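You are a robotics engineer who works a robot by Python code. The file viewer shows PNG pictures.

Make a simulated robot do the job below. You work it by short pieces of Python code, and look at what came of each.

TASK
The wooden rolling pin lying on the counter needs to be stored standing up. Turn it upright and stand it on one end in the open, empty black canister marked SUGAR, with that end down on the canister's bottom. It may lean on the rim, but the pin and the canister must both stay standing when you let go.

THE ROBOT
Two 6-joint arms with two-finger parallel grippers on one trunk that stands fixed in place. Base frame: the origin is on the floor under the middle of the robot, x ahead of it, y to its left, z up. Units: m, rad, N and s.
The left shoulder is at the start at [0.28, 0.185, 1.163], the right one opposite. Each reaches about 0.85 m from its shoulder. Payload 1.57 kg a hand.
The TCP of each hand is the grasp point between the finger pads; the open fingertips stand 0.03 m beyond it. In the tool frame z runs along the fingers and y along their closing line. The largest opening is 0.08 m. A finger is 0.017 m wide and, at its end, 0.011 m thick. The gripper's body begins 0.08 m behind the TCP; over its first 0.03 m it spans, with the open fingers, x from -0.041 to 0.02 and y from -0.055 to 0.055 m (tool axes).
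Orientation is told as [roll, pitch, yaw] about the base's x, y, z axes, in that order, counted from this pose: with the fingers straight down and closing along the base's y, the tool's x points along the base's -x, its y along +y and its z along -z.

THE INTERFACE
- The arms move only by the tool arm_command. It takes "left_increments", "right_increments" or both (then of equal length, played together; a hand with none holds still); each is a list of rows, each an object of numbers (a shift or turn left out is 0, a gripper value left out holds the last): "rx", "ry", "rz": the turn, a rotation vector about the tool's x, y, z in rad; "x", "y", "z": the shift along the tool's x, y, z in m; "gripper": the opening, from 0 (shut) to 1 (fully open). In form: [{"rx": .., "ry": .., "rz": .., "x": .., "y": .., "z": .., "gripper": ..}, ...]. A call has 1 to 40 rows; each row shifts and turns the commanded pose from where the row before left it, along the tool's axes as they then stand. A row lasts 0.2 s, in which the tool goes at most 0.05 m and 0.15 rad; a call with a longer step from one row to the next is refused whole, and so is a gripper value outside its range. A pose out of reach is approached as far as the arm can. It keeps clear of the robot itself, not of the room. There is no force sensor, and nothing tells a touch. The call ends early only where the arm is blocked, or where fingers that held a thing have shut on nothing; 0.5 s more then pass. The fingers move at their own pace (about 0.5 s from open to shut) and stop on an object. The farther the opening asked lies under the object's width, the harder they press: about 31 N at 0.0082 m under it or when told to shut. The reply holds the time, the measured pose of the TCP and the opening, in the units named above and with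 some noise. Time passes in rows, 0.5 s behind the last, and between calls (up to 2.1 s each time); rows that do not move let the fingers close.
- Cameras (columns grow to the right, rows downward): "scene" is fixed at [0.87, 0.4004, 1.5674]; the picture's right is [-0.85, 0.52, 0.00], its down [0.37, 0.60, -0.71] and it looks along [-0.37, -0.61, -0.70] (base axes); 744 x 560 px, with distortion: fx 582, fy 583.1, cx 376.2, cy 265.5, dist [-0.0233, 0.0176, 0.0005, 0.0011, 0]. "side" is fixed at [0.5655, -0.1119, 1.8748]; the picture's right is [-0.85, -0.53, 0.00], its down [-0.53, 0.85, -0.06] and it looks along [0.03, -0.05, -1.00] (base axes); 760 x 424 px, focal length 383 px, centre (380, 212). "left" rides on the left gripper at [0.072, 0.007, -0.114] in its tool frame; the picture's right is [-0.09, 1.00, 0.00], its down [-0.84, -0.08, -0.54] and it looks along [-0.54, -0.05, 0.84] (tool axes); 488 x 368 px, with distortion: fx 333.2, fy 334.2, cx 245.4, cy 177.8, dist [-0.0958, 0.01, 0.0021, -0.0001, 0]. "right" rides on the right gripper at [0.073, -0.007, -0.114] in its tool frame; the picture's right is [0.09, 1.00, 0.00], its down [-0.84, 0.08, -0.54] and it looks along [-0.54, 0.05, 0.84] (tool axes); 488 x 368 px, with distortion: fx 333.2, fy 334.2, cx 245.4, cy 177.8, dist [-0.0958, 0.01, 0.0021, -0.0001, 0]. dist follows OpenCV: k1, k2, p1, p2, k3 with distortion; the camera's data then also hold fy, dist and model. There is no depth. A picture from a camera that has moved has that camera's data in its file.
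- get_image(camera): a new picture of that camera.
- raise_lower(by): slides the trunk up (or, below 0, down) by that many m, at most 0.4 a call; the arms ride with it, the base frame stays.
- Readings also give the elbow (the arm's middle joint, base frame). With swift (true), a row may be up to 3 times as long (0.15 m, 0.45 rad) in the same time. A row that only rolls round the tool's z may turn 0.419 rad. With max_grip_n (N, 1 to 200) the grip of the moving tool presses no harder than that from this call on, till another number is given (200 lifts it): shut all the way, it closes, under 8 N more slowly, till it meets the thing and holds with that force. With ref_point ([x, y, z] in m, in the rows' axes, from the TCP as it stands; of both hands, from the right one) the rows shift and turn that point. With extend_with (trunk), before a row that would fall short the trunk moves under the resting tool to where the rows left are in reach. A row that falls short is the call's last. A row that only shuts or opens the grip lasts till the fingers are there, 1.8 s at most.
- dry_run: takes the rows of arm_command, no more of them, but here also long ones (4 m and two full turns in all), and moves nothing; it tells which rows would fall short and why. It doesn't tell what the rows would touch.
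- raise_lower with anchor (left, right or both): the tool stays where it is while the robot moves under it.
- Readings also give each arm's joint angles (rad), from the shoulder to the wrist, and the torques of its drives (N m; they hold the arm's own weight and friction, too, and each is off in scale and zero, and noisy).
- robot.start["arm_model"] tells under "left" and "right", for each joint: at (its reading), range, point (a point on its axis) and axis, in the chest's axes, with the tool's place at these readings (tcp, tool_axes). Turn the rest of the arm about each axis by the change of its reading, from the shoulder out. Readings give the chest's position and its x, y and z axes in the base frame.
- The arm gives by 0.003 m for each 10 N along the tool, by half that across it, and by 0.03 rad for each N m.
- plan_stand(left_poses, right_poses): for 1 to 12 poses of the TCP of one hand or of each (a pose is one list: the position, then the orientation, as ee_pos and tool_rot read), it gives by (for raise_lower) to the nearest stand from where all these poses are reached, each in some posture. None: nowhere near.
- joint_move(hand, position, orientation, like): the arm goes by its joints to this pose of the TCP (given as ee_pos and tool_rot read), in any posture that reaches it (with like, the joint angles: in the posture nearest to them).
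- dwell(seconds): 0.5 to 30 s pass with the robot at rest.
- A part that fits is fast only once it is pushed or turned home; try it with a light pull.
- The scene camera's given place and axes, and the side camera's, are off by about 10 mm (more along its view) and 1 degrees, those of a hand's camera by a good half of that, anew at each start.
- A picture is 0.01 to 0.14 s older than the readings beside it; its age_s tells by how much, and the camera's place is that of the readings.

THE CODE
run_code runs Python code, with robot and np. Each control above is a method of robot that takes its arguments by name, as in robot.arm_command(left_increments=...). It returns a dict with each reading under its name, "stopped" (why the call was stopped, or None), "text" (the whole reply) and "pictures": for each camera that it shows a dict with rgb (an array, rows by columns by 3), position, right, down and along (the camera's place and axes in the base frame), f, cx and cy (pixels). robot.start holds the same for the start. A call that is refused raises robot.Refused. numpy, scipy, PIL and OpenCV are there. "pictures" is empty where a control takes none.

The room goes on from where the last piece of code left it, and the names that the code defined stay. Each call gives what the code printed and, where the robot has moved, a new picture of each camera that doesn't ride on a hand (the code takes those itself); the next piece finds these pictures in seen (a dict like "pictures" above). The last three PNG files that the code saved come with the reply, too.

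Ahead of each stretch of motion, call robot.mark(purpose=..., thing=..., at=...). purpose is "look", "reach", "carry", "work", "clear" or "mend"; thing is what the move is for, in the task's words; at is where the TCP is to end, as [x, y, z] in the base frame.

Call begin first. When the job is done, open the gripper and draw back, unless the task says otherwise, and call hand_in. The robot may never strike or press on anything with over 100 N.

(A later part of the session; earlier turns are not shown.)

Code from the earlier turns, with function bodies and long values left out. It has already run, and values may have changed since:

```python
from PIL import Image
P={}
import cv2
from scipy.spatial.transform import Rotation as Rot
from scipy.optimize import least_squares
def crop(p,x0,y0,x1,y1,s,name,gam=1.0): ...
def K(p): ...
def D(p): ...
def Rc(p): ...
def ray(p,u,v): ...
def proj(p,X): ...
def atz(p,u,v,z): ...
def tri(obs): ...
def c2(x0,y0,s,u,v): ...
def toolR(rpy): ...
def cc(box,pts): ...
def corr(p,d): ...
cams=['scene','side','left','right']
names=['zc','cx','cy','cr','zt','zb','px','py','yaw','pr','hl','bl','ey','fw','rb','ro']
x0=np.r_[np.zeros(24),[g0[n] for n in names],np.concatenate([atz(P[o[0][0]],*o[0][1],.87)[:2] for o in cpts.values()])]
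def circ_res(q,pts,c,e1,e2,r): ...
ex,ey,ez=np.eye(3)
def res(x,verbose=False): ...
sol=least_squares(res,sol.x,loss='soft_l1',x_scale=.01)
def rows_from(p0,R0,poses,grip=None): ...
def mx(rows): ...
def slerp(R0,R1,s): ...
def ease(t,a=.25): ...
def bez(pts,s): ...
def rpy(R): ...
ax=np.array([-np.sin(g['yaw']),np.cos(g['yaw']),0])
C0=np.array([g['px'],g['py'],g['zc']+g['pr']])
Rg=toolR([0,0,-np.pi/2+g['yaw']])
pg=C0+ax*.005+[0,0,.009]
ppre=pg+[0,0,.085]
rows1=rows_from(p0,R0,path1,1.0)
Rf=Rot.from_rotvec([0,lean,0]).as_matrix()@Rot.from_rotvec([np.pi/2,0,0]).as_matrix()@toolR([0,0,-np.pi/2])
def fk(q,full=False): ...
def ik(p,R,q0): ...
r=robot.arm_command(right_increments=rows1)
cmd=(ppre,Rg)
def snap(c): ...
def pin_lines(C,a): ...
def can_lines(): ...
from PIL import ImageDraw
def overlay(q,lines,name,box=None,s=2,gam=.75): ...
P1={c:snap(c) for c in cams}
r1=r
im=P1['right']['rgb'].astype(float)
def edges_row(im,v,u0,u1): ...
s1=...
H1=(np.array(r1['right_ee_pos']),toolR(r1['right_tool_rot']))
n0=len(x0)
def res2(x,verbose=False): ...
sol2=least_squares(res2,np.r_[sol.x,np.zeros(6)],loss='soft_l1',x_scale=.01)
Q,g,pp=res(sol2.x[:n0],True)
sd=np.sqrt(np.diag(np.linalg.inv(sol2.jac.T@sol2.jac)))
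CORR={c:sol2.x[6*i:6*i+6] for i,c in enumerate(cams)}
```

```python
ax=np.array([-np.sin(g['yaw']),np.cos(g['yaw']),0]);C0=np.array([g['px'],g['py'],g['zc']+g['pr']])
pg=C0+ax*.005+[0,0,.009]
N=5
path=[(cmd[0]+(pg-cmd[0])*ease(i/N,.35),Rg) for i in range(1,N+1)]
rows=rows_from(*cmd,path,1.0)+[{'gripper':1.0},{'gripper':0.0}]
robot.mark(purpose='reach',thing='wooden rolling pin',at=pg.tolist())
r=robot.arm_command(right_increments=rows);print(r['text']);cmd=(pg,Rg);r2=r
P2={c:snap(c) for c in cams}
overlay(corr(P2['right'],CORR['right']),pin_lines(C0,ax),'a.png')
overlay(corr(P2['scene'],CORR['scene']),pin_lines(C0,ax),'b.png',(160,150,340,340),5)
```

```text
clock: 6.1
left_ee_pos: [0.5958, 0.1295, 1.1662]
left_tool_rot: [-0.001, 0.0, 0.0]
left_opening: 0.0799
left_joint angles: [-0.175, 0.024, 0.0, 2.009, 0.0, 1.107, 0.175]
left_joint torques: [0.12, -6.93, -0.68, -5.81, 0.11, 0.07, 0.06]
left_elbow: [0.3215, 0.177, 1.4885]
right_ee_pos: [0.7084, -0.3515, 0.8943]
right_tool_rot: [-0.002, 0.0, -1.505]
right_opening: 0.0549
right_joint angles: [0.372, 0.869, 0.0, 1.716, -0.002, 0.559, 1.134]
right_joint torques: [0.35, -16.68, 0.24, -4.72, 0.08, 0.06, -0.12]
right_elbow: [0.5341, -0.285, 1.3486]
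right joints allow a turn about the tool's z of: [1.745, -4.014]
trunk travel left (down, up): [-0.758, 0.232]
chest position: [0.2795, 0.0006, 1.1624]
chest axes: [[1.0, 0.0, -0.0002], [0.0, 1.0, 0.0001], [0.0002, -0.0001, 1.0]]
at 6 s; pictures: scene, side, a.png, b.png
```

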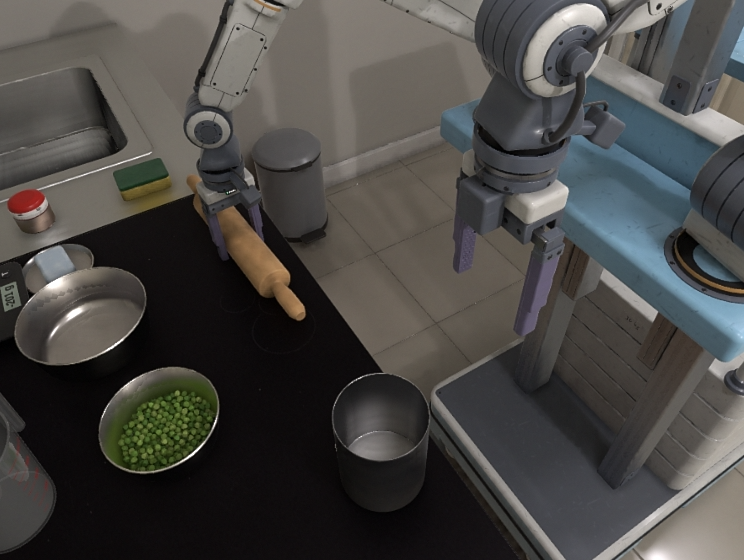

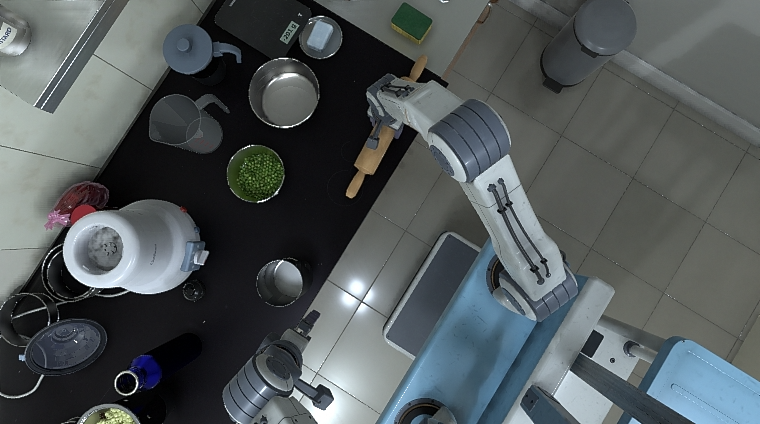

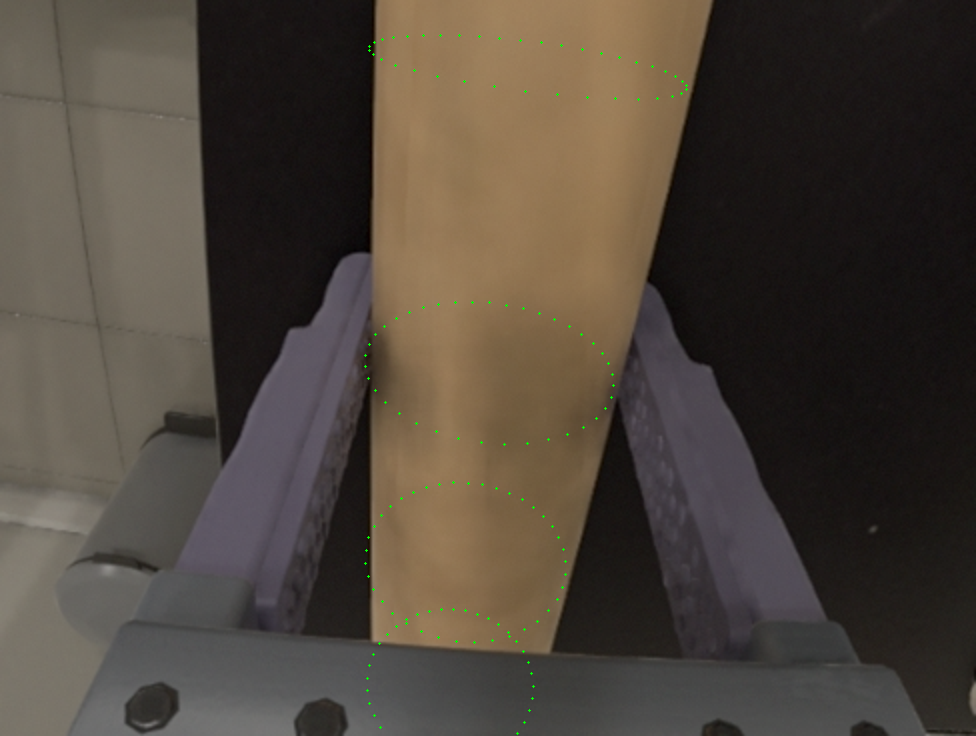

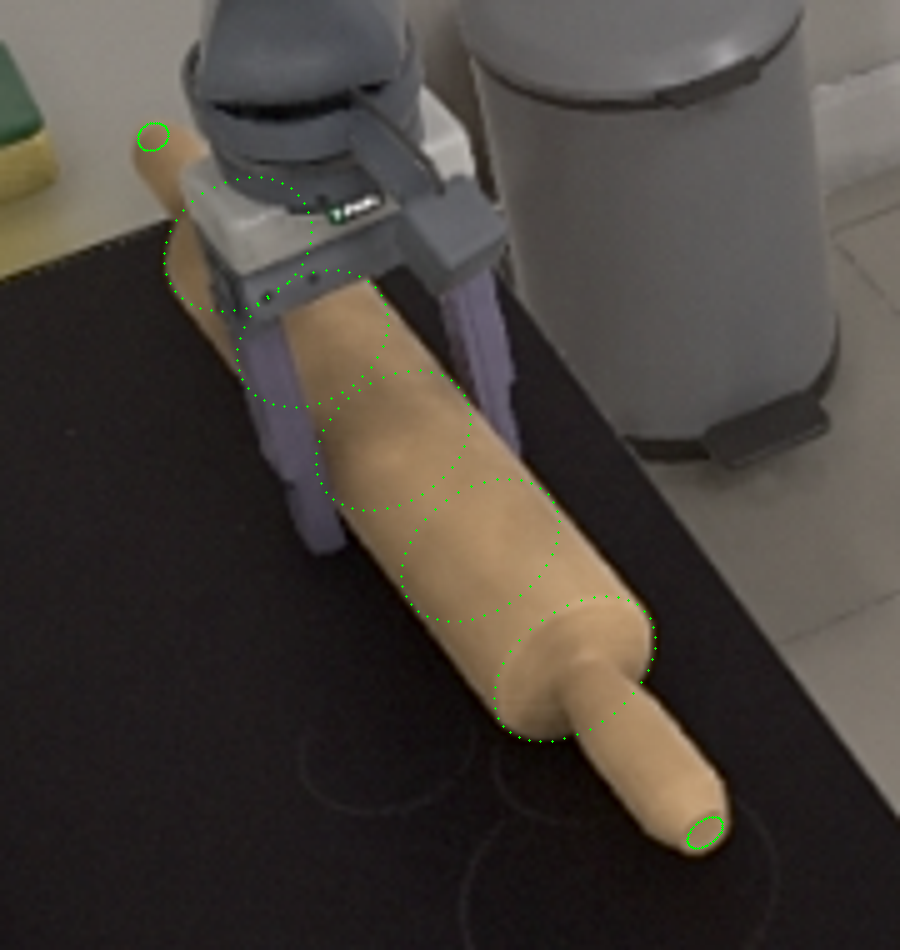

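```python
tip_t=np.array([-.216,0,.0085])
tipf=np.array([g['cx']-.003,g['cy'],g['zb']])
pf=tipf-Rf@tip_t;pab=pf+[-.002,0,.16]
N=24
ctrl=[pg,pg+[0,0,.27],np.array([.74,-.2,1.30]),pab+[0,-.02,.06],pab]
ss=np.linspace(0,1,400);B=np.array([bez(ctrl,s) for s in ss]);Ls=np.r_[0,np.cumsum(np.linalg.norm(np.diff(B,axis=0),axis=1))]
path=[]
for i in range(1,N+1):
    s=np.interp(ease(i/N,.25)*Ls[-1],Ls,ss)
    path.append((bez(ctrl,s),slerp(Rg,Rf,ease((i-4)/16,.25))))
rows=rows_from(*cmd,path);print(mx(rows))
for p,R in path:
    pts=np.array([p+R@[t,0,.0085] for t in np.linspace(-.216,.206,43)]);rad=np.where(abs(np.linspace(-.211,.211,43))<.131,.029,.013)
    dc=np.hypot(np.maximum(np.hypot(pts[:,0]-g['cx'],pts[:,1]-g['cy'])-g['cr'],0),np.maximum(pts[:,2]-g['zt'],0))-rad
    dl=np.hypot(np.hypot(pts[:,0]-.596,pts[:,1]-.1295)-.065,np.maximum(1.136-pts[:,2],0))-rad
    print(np.round(p,3),np.round(pts[0],3),'counter',round((pts[:,2]-rad).min()-g['zc'],3),'can',round(dc.min(),3),'left',round(dl.min(),3))
print(robot.dry_run(right_increments=rows)['text'])
```

```text
(np.float64(0.038359940656744036), np.float64(0.13209493914177062), 24)
[ 0.706 -0.351  0.898] [ 0.72  -0.567  0.89 ] counter 0.003 can 0.189 left 0.322
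[ 0.706 -0.351  0.908] [ 0.721 -0.567  0.899] counter 0.013 can 0.189 left 0.315
[ 0.706 -0.351  0.924] [ 0.721 -0.566  0.915] counter 0.029 can 0.188 left 0.303
[ 0.707 -0.349  0.946] [ 0.721 -0.565  0.938] counter 0.051 can 0.187 left 0.287
[ 0.707 -0.346  0.975] [ 0.721 -0.561  0.963] counter 0.077 can 0.183 left 0.264
[ 0.709 -0.339  1.009] [ 0.721 -0.554  0.987] counter 0.105 can 0.178 left 0.236
[ 0.71  -0.329  1.046] [ 0.72  -0.541  1.006] counter 0.131 can 0.182 left 0.207
[ 0.713 -0.315  1.082] [ 0.719 -0.521  1.018] counter 0.147 can 0.204 left 0.189
[ 0.715 -0.297  1.115] [ 0.717 -0.493  1.025] counter 0.154 can 0.238 left 0.182
[ 0.718 -0.275  1.147] [ 0.716 -0.458  1.031] counter 0.161 can 0.273 left 0.176
[ 0.721 -0.249  1.175] [ 0.714 -0.415  1.037] counter 0.166 can 0.293 left 0.169
[ 0.724 -0.22   1.199] [ 0.712 -0.366  1.041] counter 0.171 can 0.304 left 0.163
[ 0.728 -0.188  1.22 ] [ 0.711 -0.313  1.045] counter 0.174 can 0.295 left 0.158
[ 0.73  -0.153  1.238] [ 0.709 -0.254  1.048] counter 0.177 can 0.267 left 0.153
[ 0.733 -0.118  1.251] [ 0.707 -0.193  1.05 ] counter 0.179 can 0.225 left 0.149
[ 0.735 -0.081  1.261] [ 0.705 -0.128  1.052] counter 0.181 can 0.181 left 0.137
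[ 0.737 -0.043  1.267] [ 0.704 -0.066  1.054] counter 0.184 can 0.124 left 0.122
[ 0.739 -0.004  1.269] [ 0.703 -0.01   1.056] counter 0.185 can 0.079 left 0.087
[0.74  0.031 1.267] [0.703 0.036 1.054] counter 0.183 can 0.052 left 0.058
[0.741 0.059 1.261] [0.704 0.067 1.049] counter 0.178 can 0.043 left 0.043
[0.741 0.08  1.254] [0.704 0.088 1.041] counter 0.17 can 0.036 left 0.037
[0.742 0.093 1.245] [0.704 0.101 1.032] counter 0.161 can 0.027 left 0.035
[0.742 0.099 1.237] [0.704 0.107 1.024] counter 0.154 can 0.019 left 0.035
[0.742 0.1   1.234] [0.704 0.108 1.021] counter 0.151 can 0.016 left 0.035
every row is in reach
at 6 s; pictures: scene, side
```

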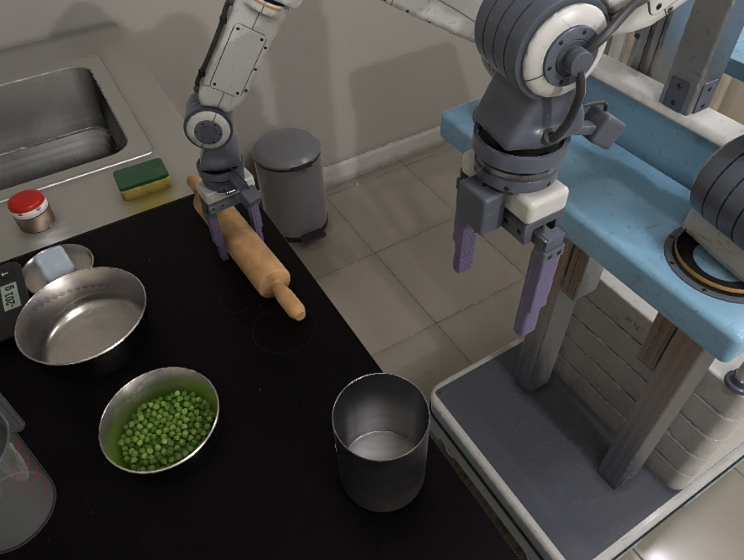

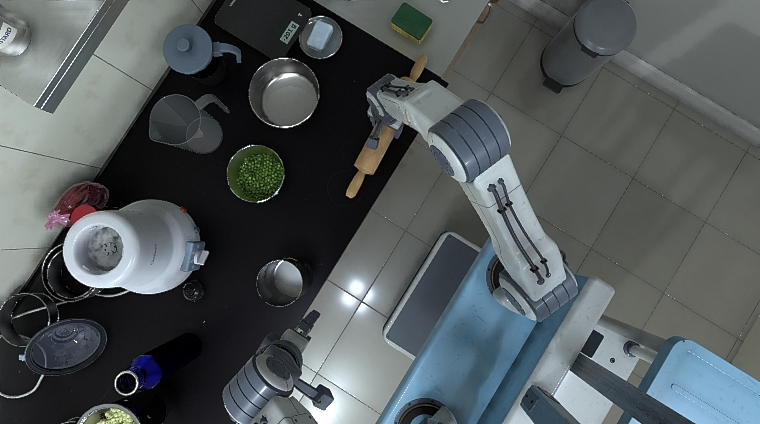

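```python
robot.mark(purpose='carry',thing='wooden rolling pin',at=pf.tolist())
r=robot.arm_command(right_increments=rows);print(r['text']);cmd=(pab,Rf);r3=r
def meas(r): return np.array(r['right_ee_pos']),toolR(r['right_tool_rot'])
pm,Rm=meas(r);print(pm-pab,Rot.from_matrix(Rm@Rf.T).as_rotvec(),'tip',pm+Rm@tip_t)
P3={c:snap(c) for c in cams}
ln=pin_lines(pm+Rm@[-.005,0,.0085],Rm[:,0])+can_lines()
overlay(corr(P3['right'],CORR['right']),ln,'a.png')
overlay(corr(P3['left'],CORR['left']),ln,'b.png')
overlay(corr(P3['scene'],CORR['scene']),ln,'c.png',(200,0,500,540),2)
```

```text
clock: 11.4
left_ee_pos: [0.5959, 0.1296, 1.1662]
left_tool_rot: [-0.001, 0.0, 0.0]
left_opening: 0.0799
left_joint angles: [-0.175, 0.024, 0.0, 2.011, 0.0, 1.107, 0.175]
left_joint torques: [0.06, -6.87, -0.71, -5.81, 0.1, 0.07, 0.06]
left_elbow: [0.3215, 0.177, 1.4885]
right_ee_pos: [0.7413, 0.0997, 1.2361]
right_tool_rot: [-1.55, 1.398, -3.124]
right_opening: 0.0549
right_joint angles: [-0.131, 0.641, 0.0, 1.667, 1.658, 1.47, 1.004]
right_joint torques: [0.33, -17.0, 0.2, -6.41, 1.61, 1.54, -0.01]
right_elbow: [0.5043, -0.156, 1.4051]
right joints allow a turn about the tool's z of: [1.92, -4.014]
trunk travel left (down, up): [-0.758, 0.232]
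chest position: [0.2795, 0.0007, 1.1624]
chest axes: [[1.0, 0.0, -0.0002], [0.0, 1.0, 0.0], [0.0002, 0.0, 1.0]]
[-0.00033898 -0.0002695   0.00208704] [-0.00357798 -0.00176805 -0.00289088] tip [0.7041918  0.10754658 1.02328632]
at 11 s; pictures: scene, side, a.png, b.png, c.png
```

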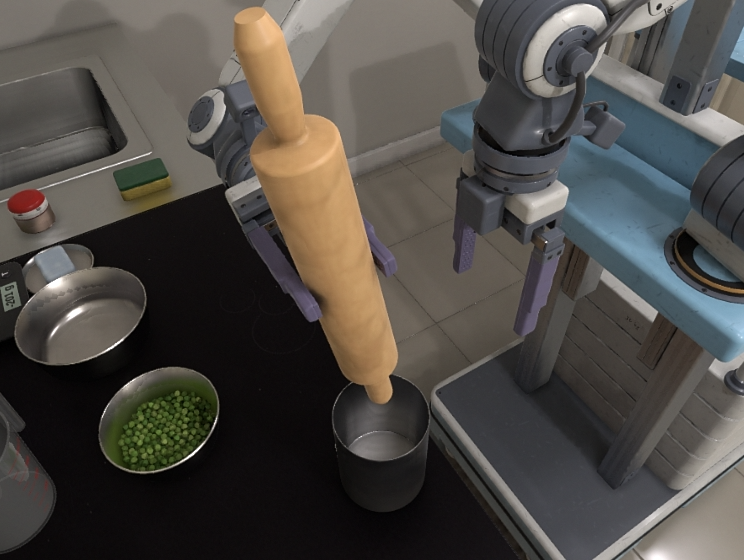

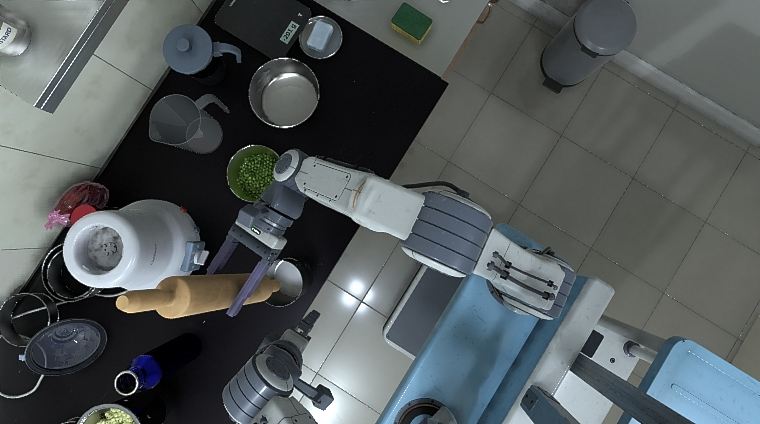

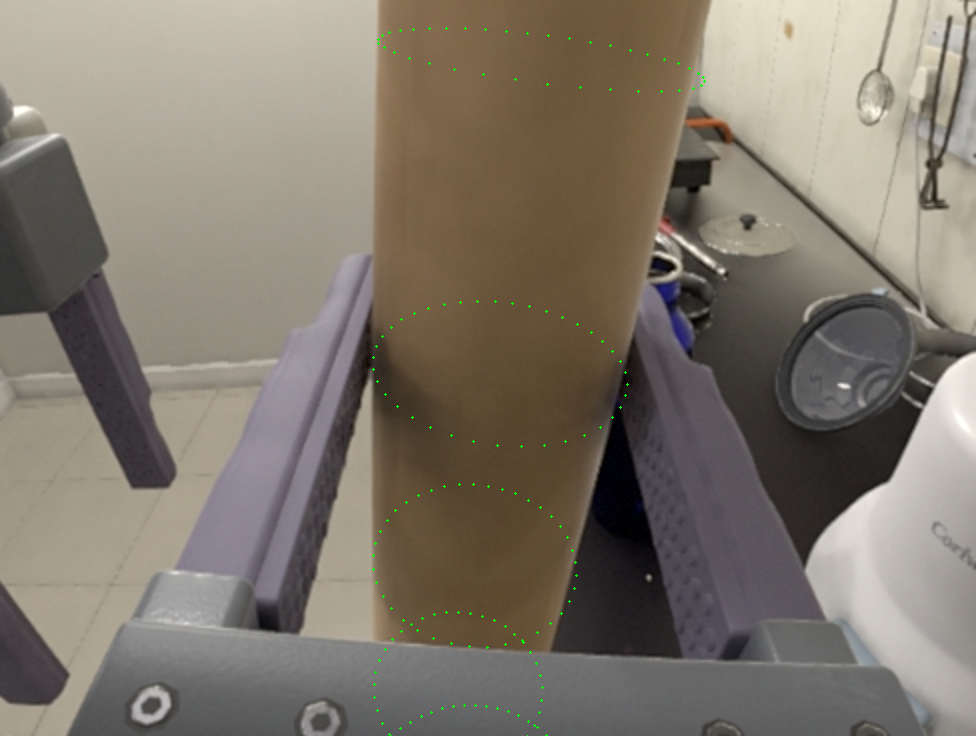

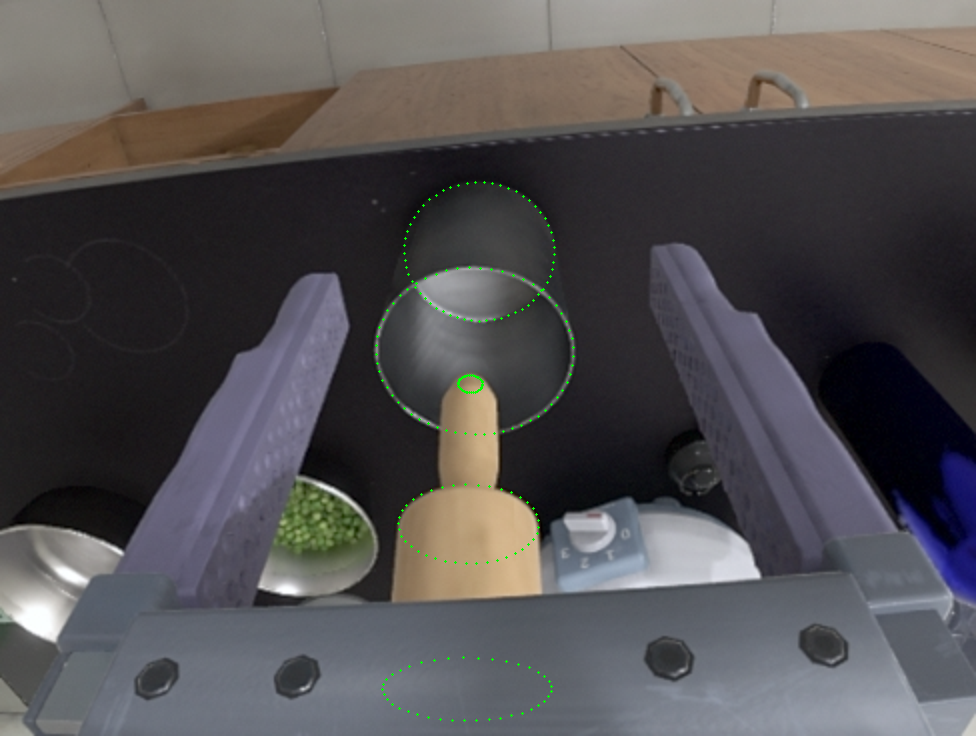

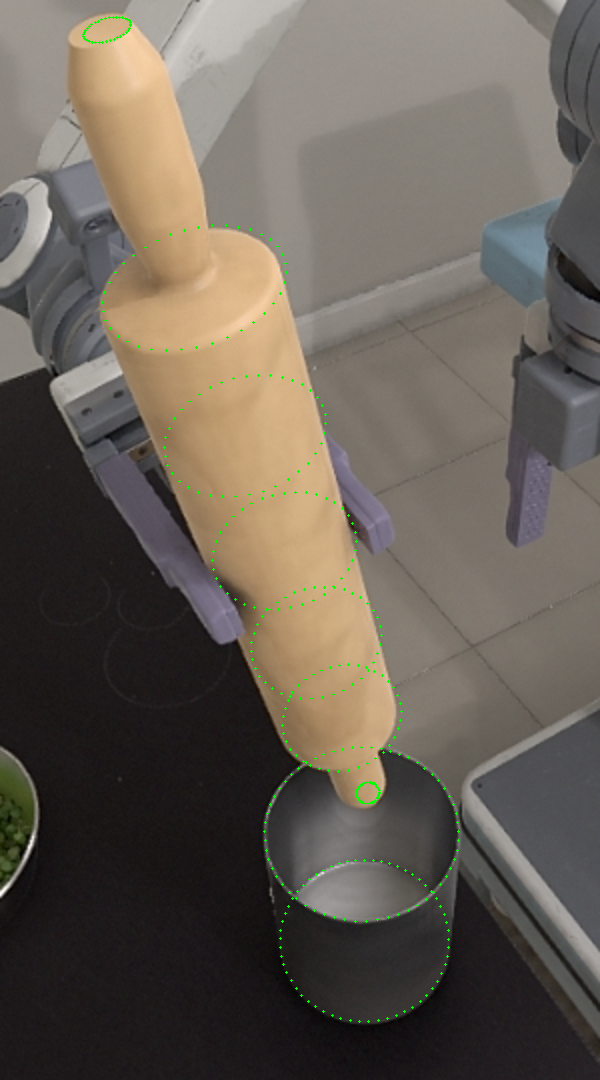

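```python
def go(p1,R1=None,N=1,grip=None,a=.3,**kw):
    global cmd
    R1=cmd[1] if R1 is None else R1
    path=[(cmd[0]+(p1-cmd[0])*ease(i/N,a),slerp(cmd[1],R1,ease(i/N,a))) for i in range(1,N+1)]
    r=robot.arm_command(right_increments=rows_from(*cmd,path,grip),**kw);cmd=(np.array(p1),R1)
    pm,Rm=meas(r)
    print(r['stopped'],'tcp',pm,'err',np.round(pm-p1,4),np.round(Rot.from_matrix(Rm@R1.T).as_rotvec(),4),'tip',np.round(pm+Rm@tip_t,4),r['right_joint torques'],r['right_opening'])
    return r
r=go(cmd[0]+[.001,.001,-.155],N=9,a=.4);r4=r
pm,Rm=meas(r)
P4={c:snap(c) for c in cams}
ln=pin_lines(pm+Rm@[-.005,0,.0085],Rm[:,0])+can_lines()
overlay(corr(P4['right'],CORR['right']),ln,'a.png')
overlay(corr(P4['left'],CORR['left']),ln,'b.png',(140,70,340,310),4)
overlay(corr(P4['scene'],CORR['scene']),ln,'c.png',(240,170,460,530),3)
print(robot.get_image(camera='side')['text'])
```

```text
None tcp [0.742  0.1023 1.0809] err [-0.0006  0.0013  0.0019] [-0.0036  0.0002 -0.0039] tip [0.7045 0.1102 0.8682] [0.09, -18.14, 0.21, -5.43, 1.08, 1.92, 0.03] 0.0549
taken
at 14 s; pictures: scene, side, a.png, b.png, c.png
```

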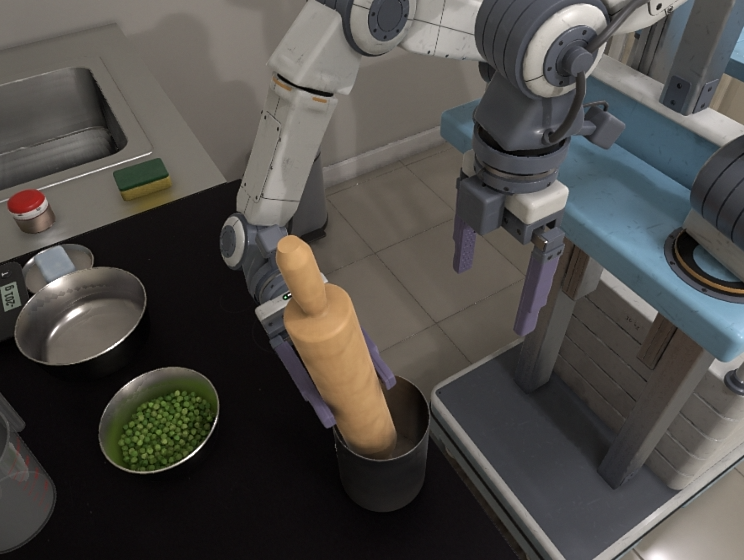

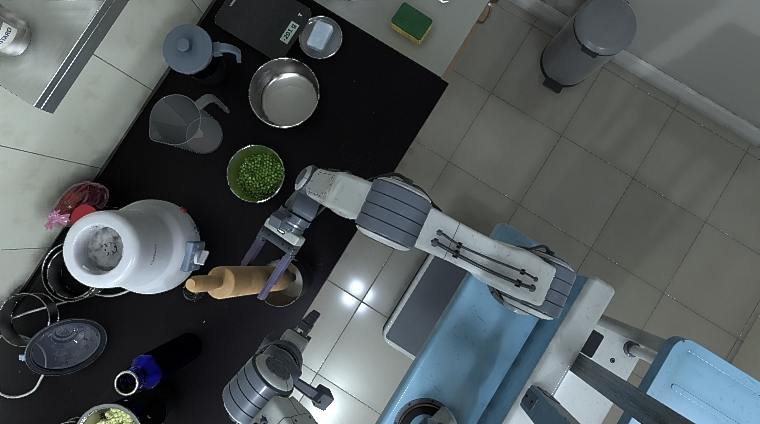

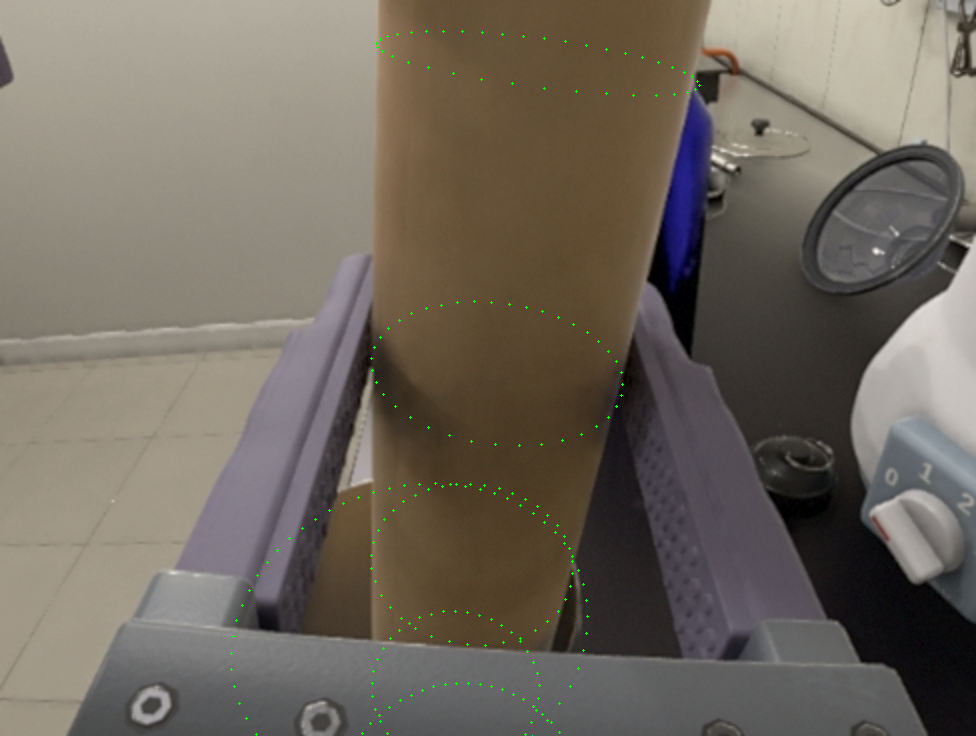

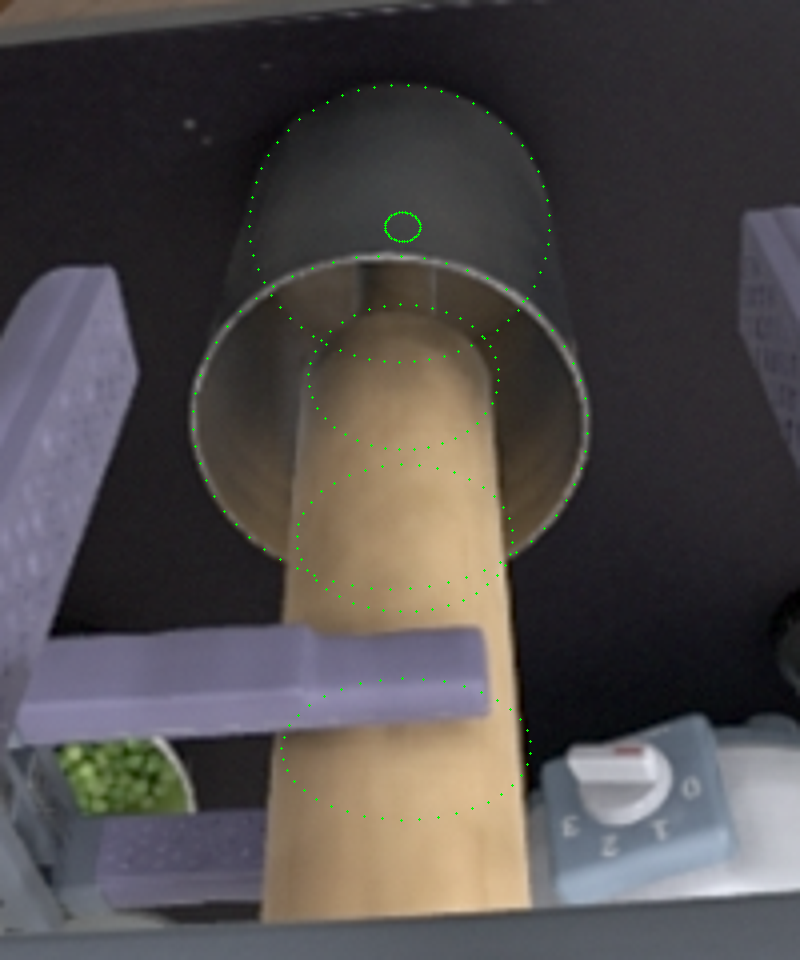

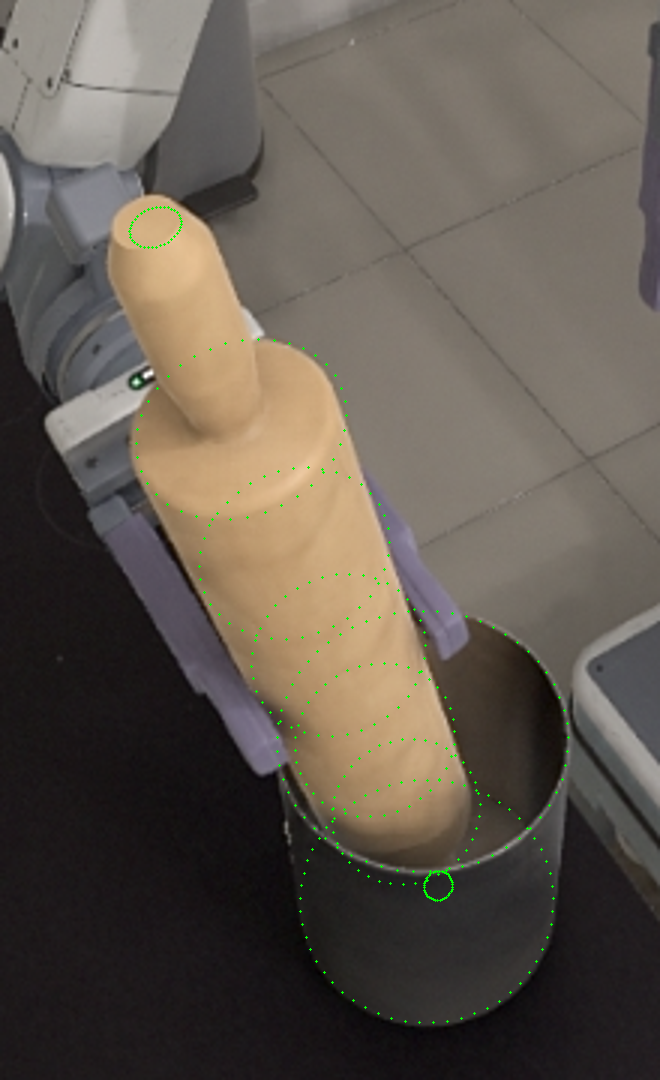

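```python
t0=np.array(r4['right_joint torques'])
for dz in [.0065,.0025,.0025]:
    r=go(cmd[0]+[0,0,-dz],N=2 if dz>.004 else 1)
    t=np.array(r['right_joint torques'])
    if t0[5]-t[5]>.55 or r['stopped']: break
r5=r;pm,Rm=meas(r)
P5={c:snap(c) for c in cams}
ln=pin_lines(pm+Rm@[-.005,0,.0085],Rm[:,0])+can_lines()
overlay(corr(P5['right'],CORR['right']),[],'a.png',(130,200,330,340),5,.6)
overlay(corr(P5['left'],CORR['left']),ln,'b.png',(140,70,340,310),4)
overlay(corr(P5['scene'],CORR['scene']),ln,'c.png',(240,170,460,530),3)
```

```text
None tcp [0.7421 0.1014 1.0767] err [-0.0005  0.0004  0.0042] [-0.0027  0.0002  0.    ] tip [0.7045 0.1093 0.864 ] [0.41, -17.3, 0.27, -5.07, 0.97, 1.48, -0.03] 0.0549
None tcp [0.7422 0.1013 1.0766] err [-0.0004  0.0003  0.0066] [-0.0021  0.0013 -0.    ] tip [0.7044 0.1094 0.8639] [0.5, -13.39, 0.25, -3.56, 0.16, -0.07, -0.15] 0.0549
at 15 s; pictures: scene, side, a.png, b.png, c.png
```

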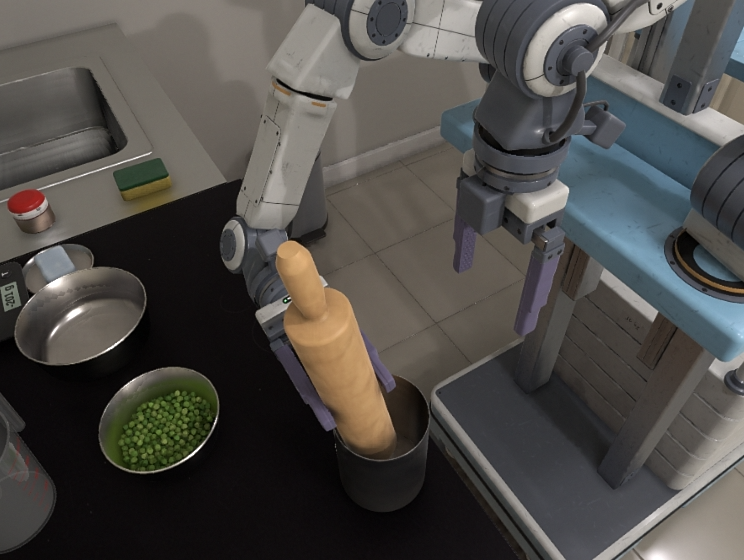

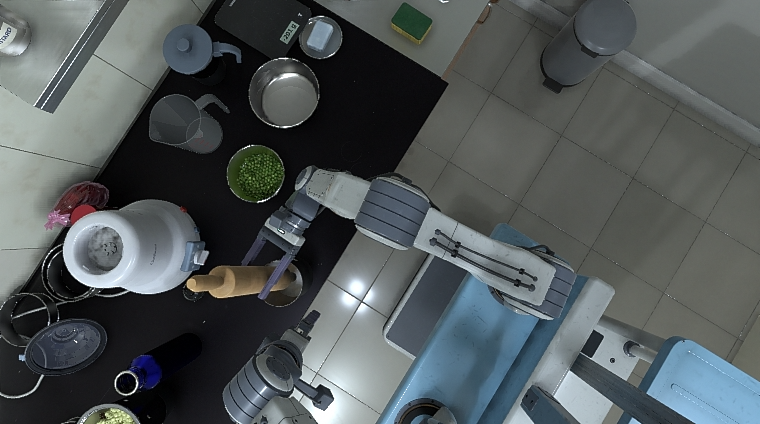

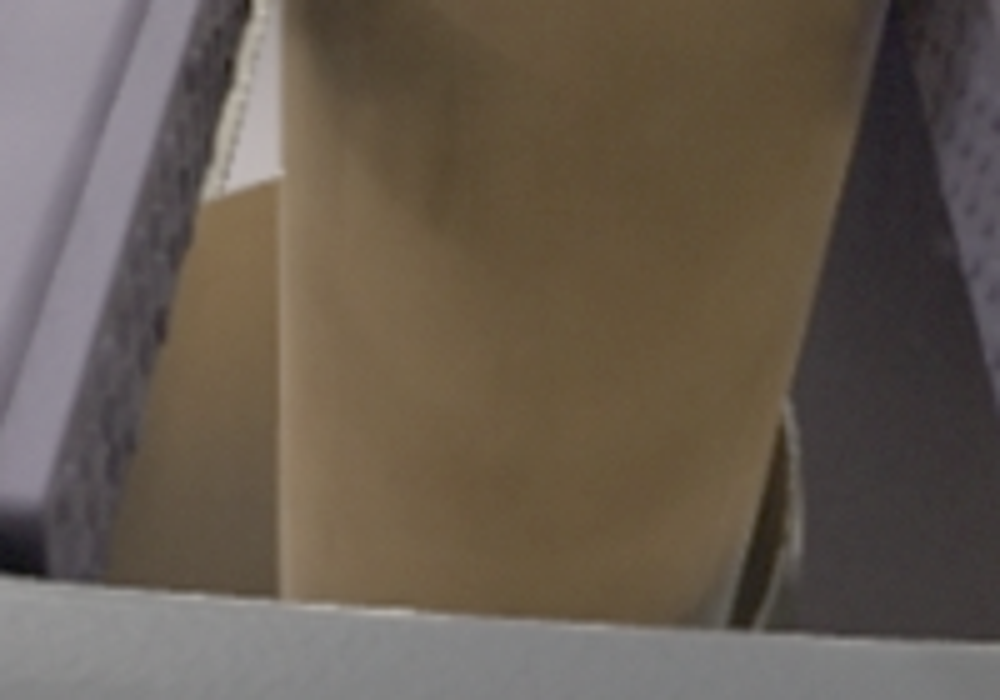

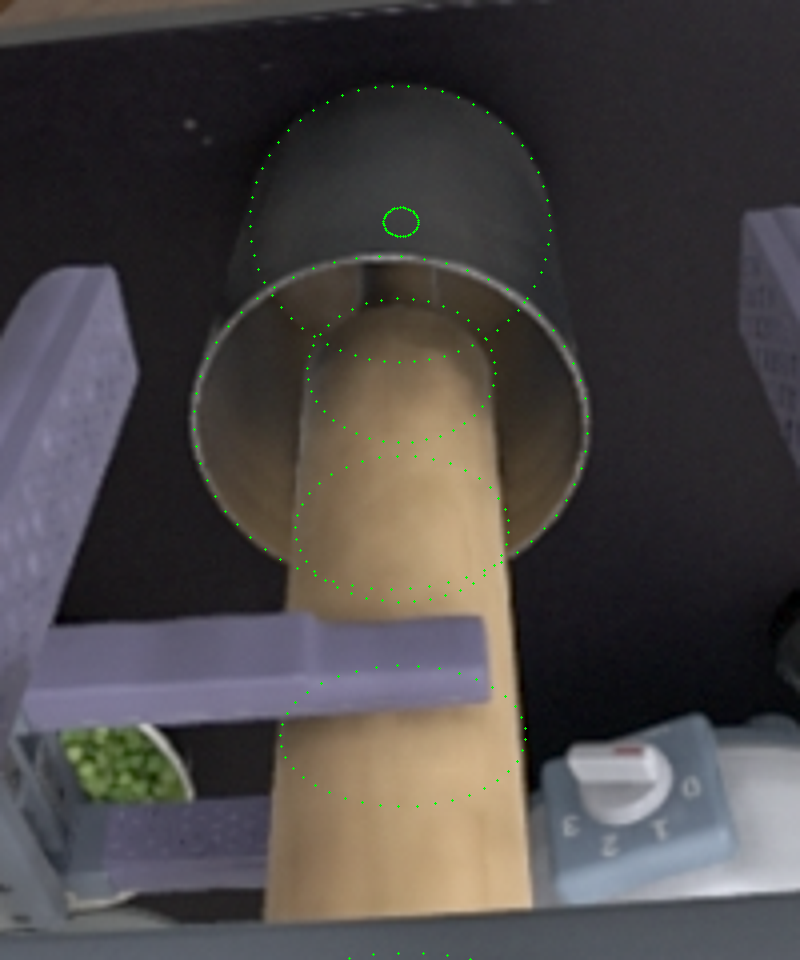

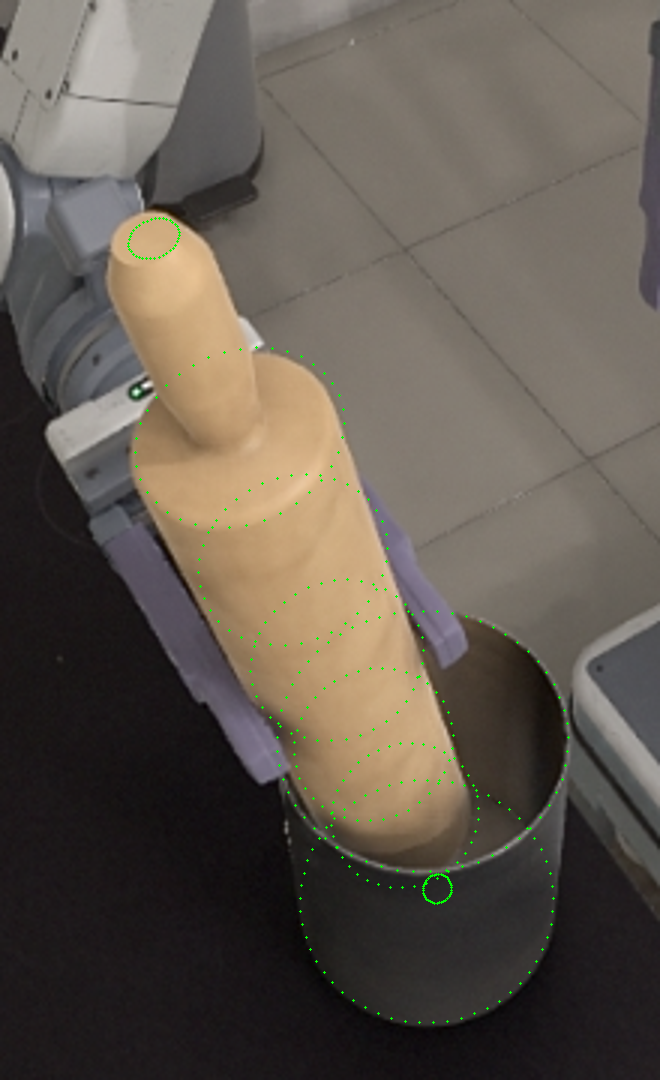

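```python
dR=Rot.from_rotvec([0,.015,0]).as_matrix()
tp=cmd[0]+cmd[1]@tip_t
p1=tp+dR@(cmd[0]-tp)+[0,0,.0018];R1=dR@cmd[1]
robot.mark(purpose='carry',thing='wooden rolling pin',at=p1.tolist())
r=go(p1,R1,N=2)
pret=p1+[0,-.14,.02]
robot.mark(purpose='clear',thing='wooden rolling pin',at=pret.tolist())
r=robot.arm_command(right_increments=[{'gripper':v} for v in [.71,.77,.86,1.0]]);print(r['text'])
r6=r;pm,Rm=meas(r)
P6={c:snap(c) for c in cams}
overlay(corr(P6['right'],CORR['right']),[],'a.png')
overlay(corr(P6['left'],CORR['left']),can_lines(),'b.png',(140,70,340,310),4)
overlay(corr(P6['scene'],CORR['scene']),can_lines(),'c.png',(240,170,460,530),3)
```

```text
None tcp [0.7452 0.1016 1.0764] err [-0.0006  0.0006  0.0052] [ 0.0023 -0.0038 -0.0016] tip [0.7053 0.1106 0.8641] [0.82, -14.12, 0.22, -4.04, 0.54, 0.05, -0.16] 0.0549
clock: 17.7
left_ee_pos: [0.5958, 0.1296, 1.1662]
left_tool_rot: [-0.001, 0.0, 0.0]
left_opening: 0.0799
left_joint angles: [-0.175, 0.024, 0.0, 2.011, 0.0, 1.107, 0.175]
left_joint torques: [0.11, -6.96, -0.72, -5.77, 0.12, 0.09, 0.07]
left_elbow: [0.3215, 0.177, 1.4885]
right_ee_pos: [0.7464, 0.1026, 1.0723]
right_tool_rot: [-1.582, 1.38, 3.132]
right_opening: 0.0797
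right_joint angles: [-0.131, 1.009, 0.0, 1.623, 1.686, 1.51, 0.696]
right_joint torques: [0.24, -16.02, 0.19, -4.3, 0.51, 1.0, -0.07]
right_elbow: [0.5725, -0.1452, 1.3076]
right joints allow a turn about the tool's z of: [2.269, -3.665]
trunk travel left (down, up): [-0.758, 0.232]
chest position: [0.2794, 0.0007, 1.1624]
chest axes: [[1.0, 0.0, -0.0001], [0.0, 1.0, 0.0], [0.0001, 0.0, 1.0]]
at 18 s; pictures: scene, side, a.png, b.png, c.png
```

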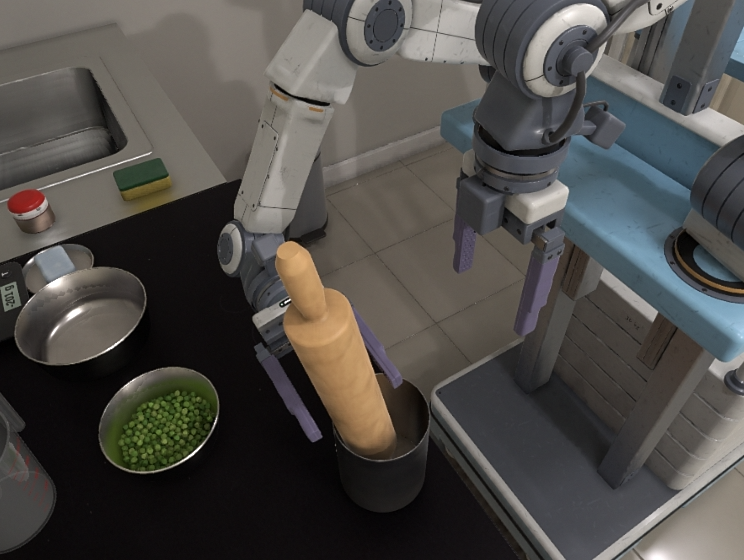

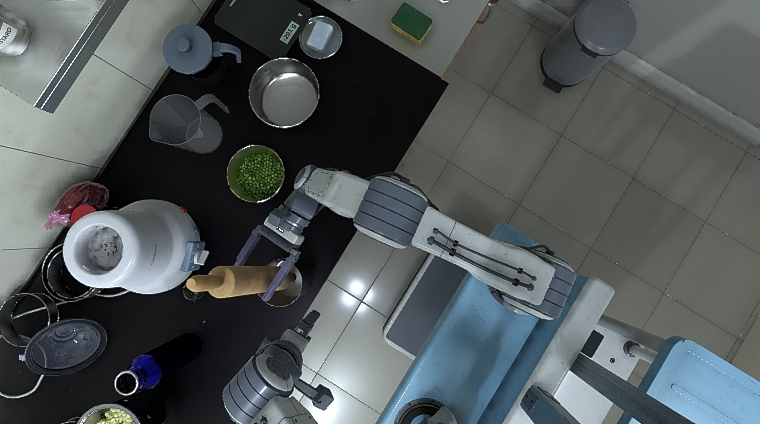

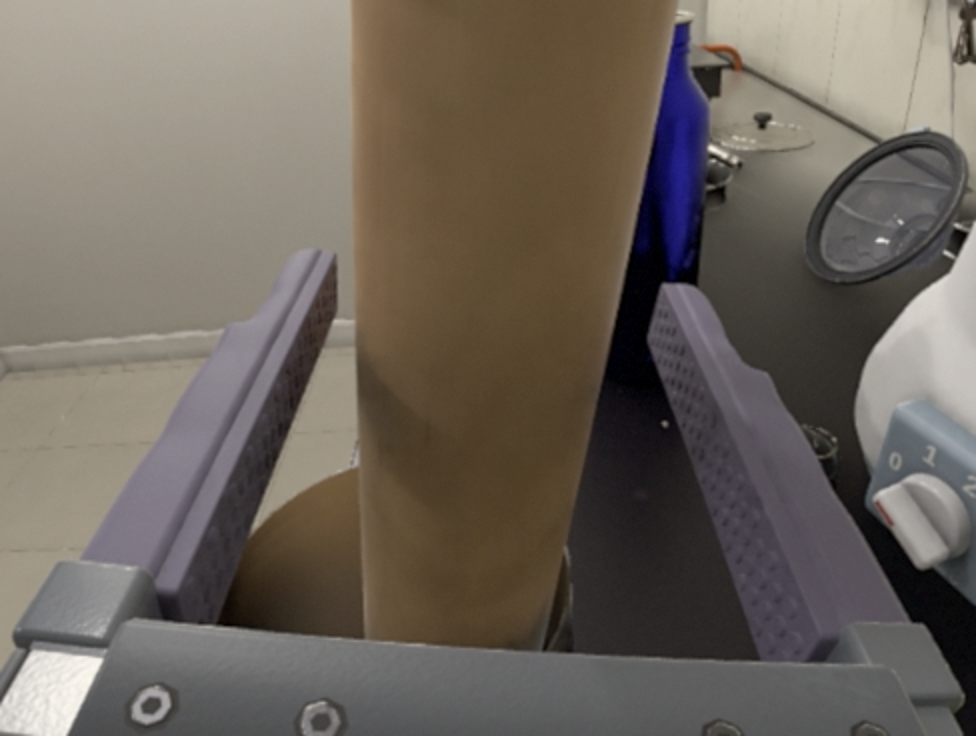

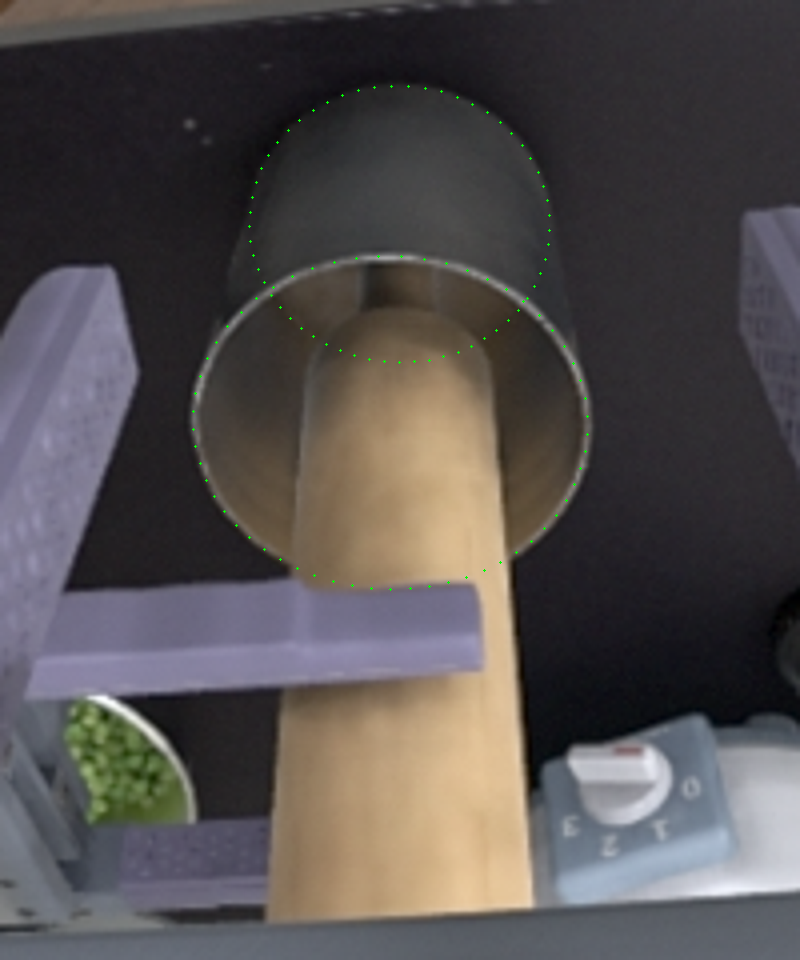

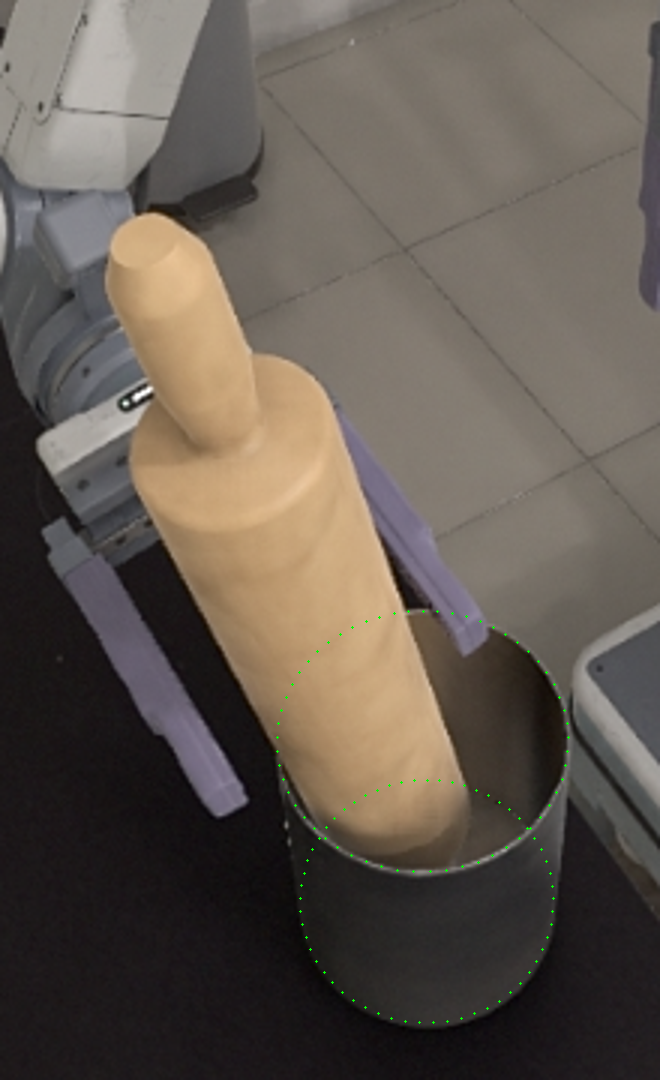

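```python
pret=cmd[0]+[-.008,-.15,.015]
robot.mark(purpose='clear',thing='wooden rolling pin',at=pret.tolist())
r=go(pret,N=8,grip=1.0,a=.35)
P7={c:snap(c) for c in cams}
overlay(corr(P7['right'],CORR['right']),[],'a.png')
overlay(corr(P7['left'],CORR['left']),can_lines(),'b.png')
d=np.abs(cv2.GaussianBlur(P7['scene']['rgb'].astype(float),(0,0),1)-cv2.GaussianBlur(P6['scene']['rgb'].astype(float),(0,0),1)).max(2)
Image.fromarray(np.clip(d*4,0,255).astype(np.uint8)).save('c.png')
print('top',tri([(corr(P6['scene'],CORR['scene']),*c2(240,170,3,146,241)),(corr(P6['side'],CORR['side']),190,284)]))
```

```text
None tcp [ 0.7368 -0.0488  1.0879] err [-0.001   0.0002  0.0017] [0.0021 0.0013 0.0004] tip [ 0.6958 -0.0399  0.8758] [0.23, -16.21, 0.23, -3.53, 0.46, 1.01, 0.01] 0.0797
top (array([0.77941148, 0.10991942, 1.27891784]), [array([1., 0.]), array([-0.3, -0.4])])
at 20 s; pictures: scene, side, a.png, b.png, c.png
```

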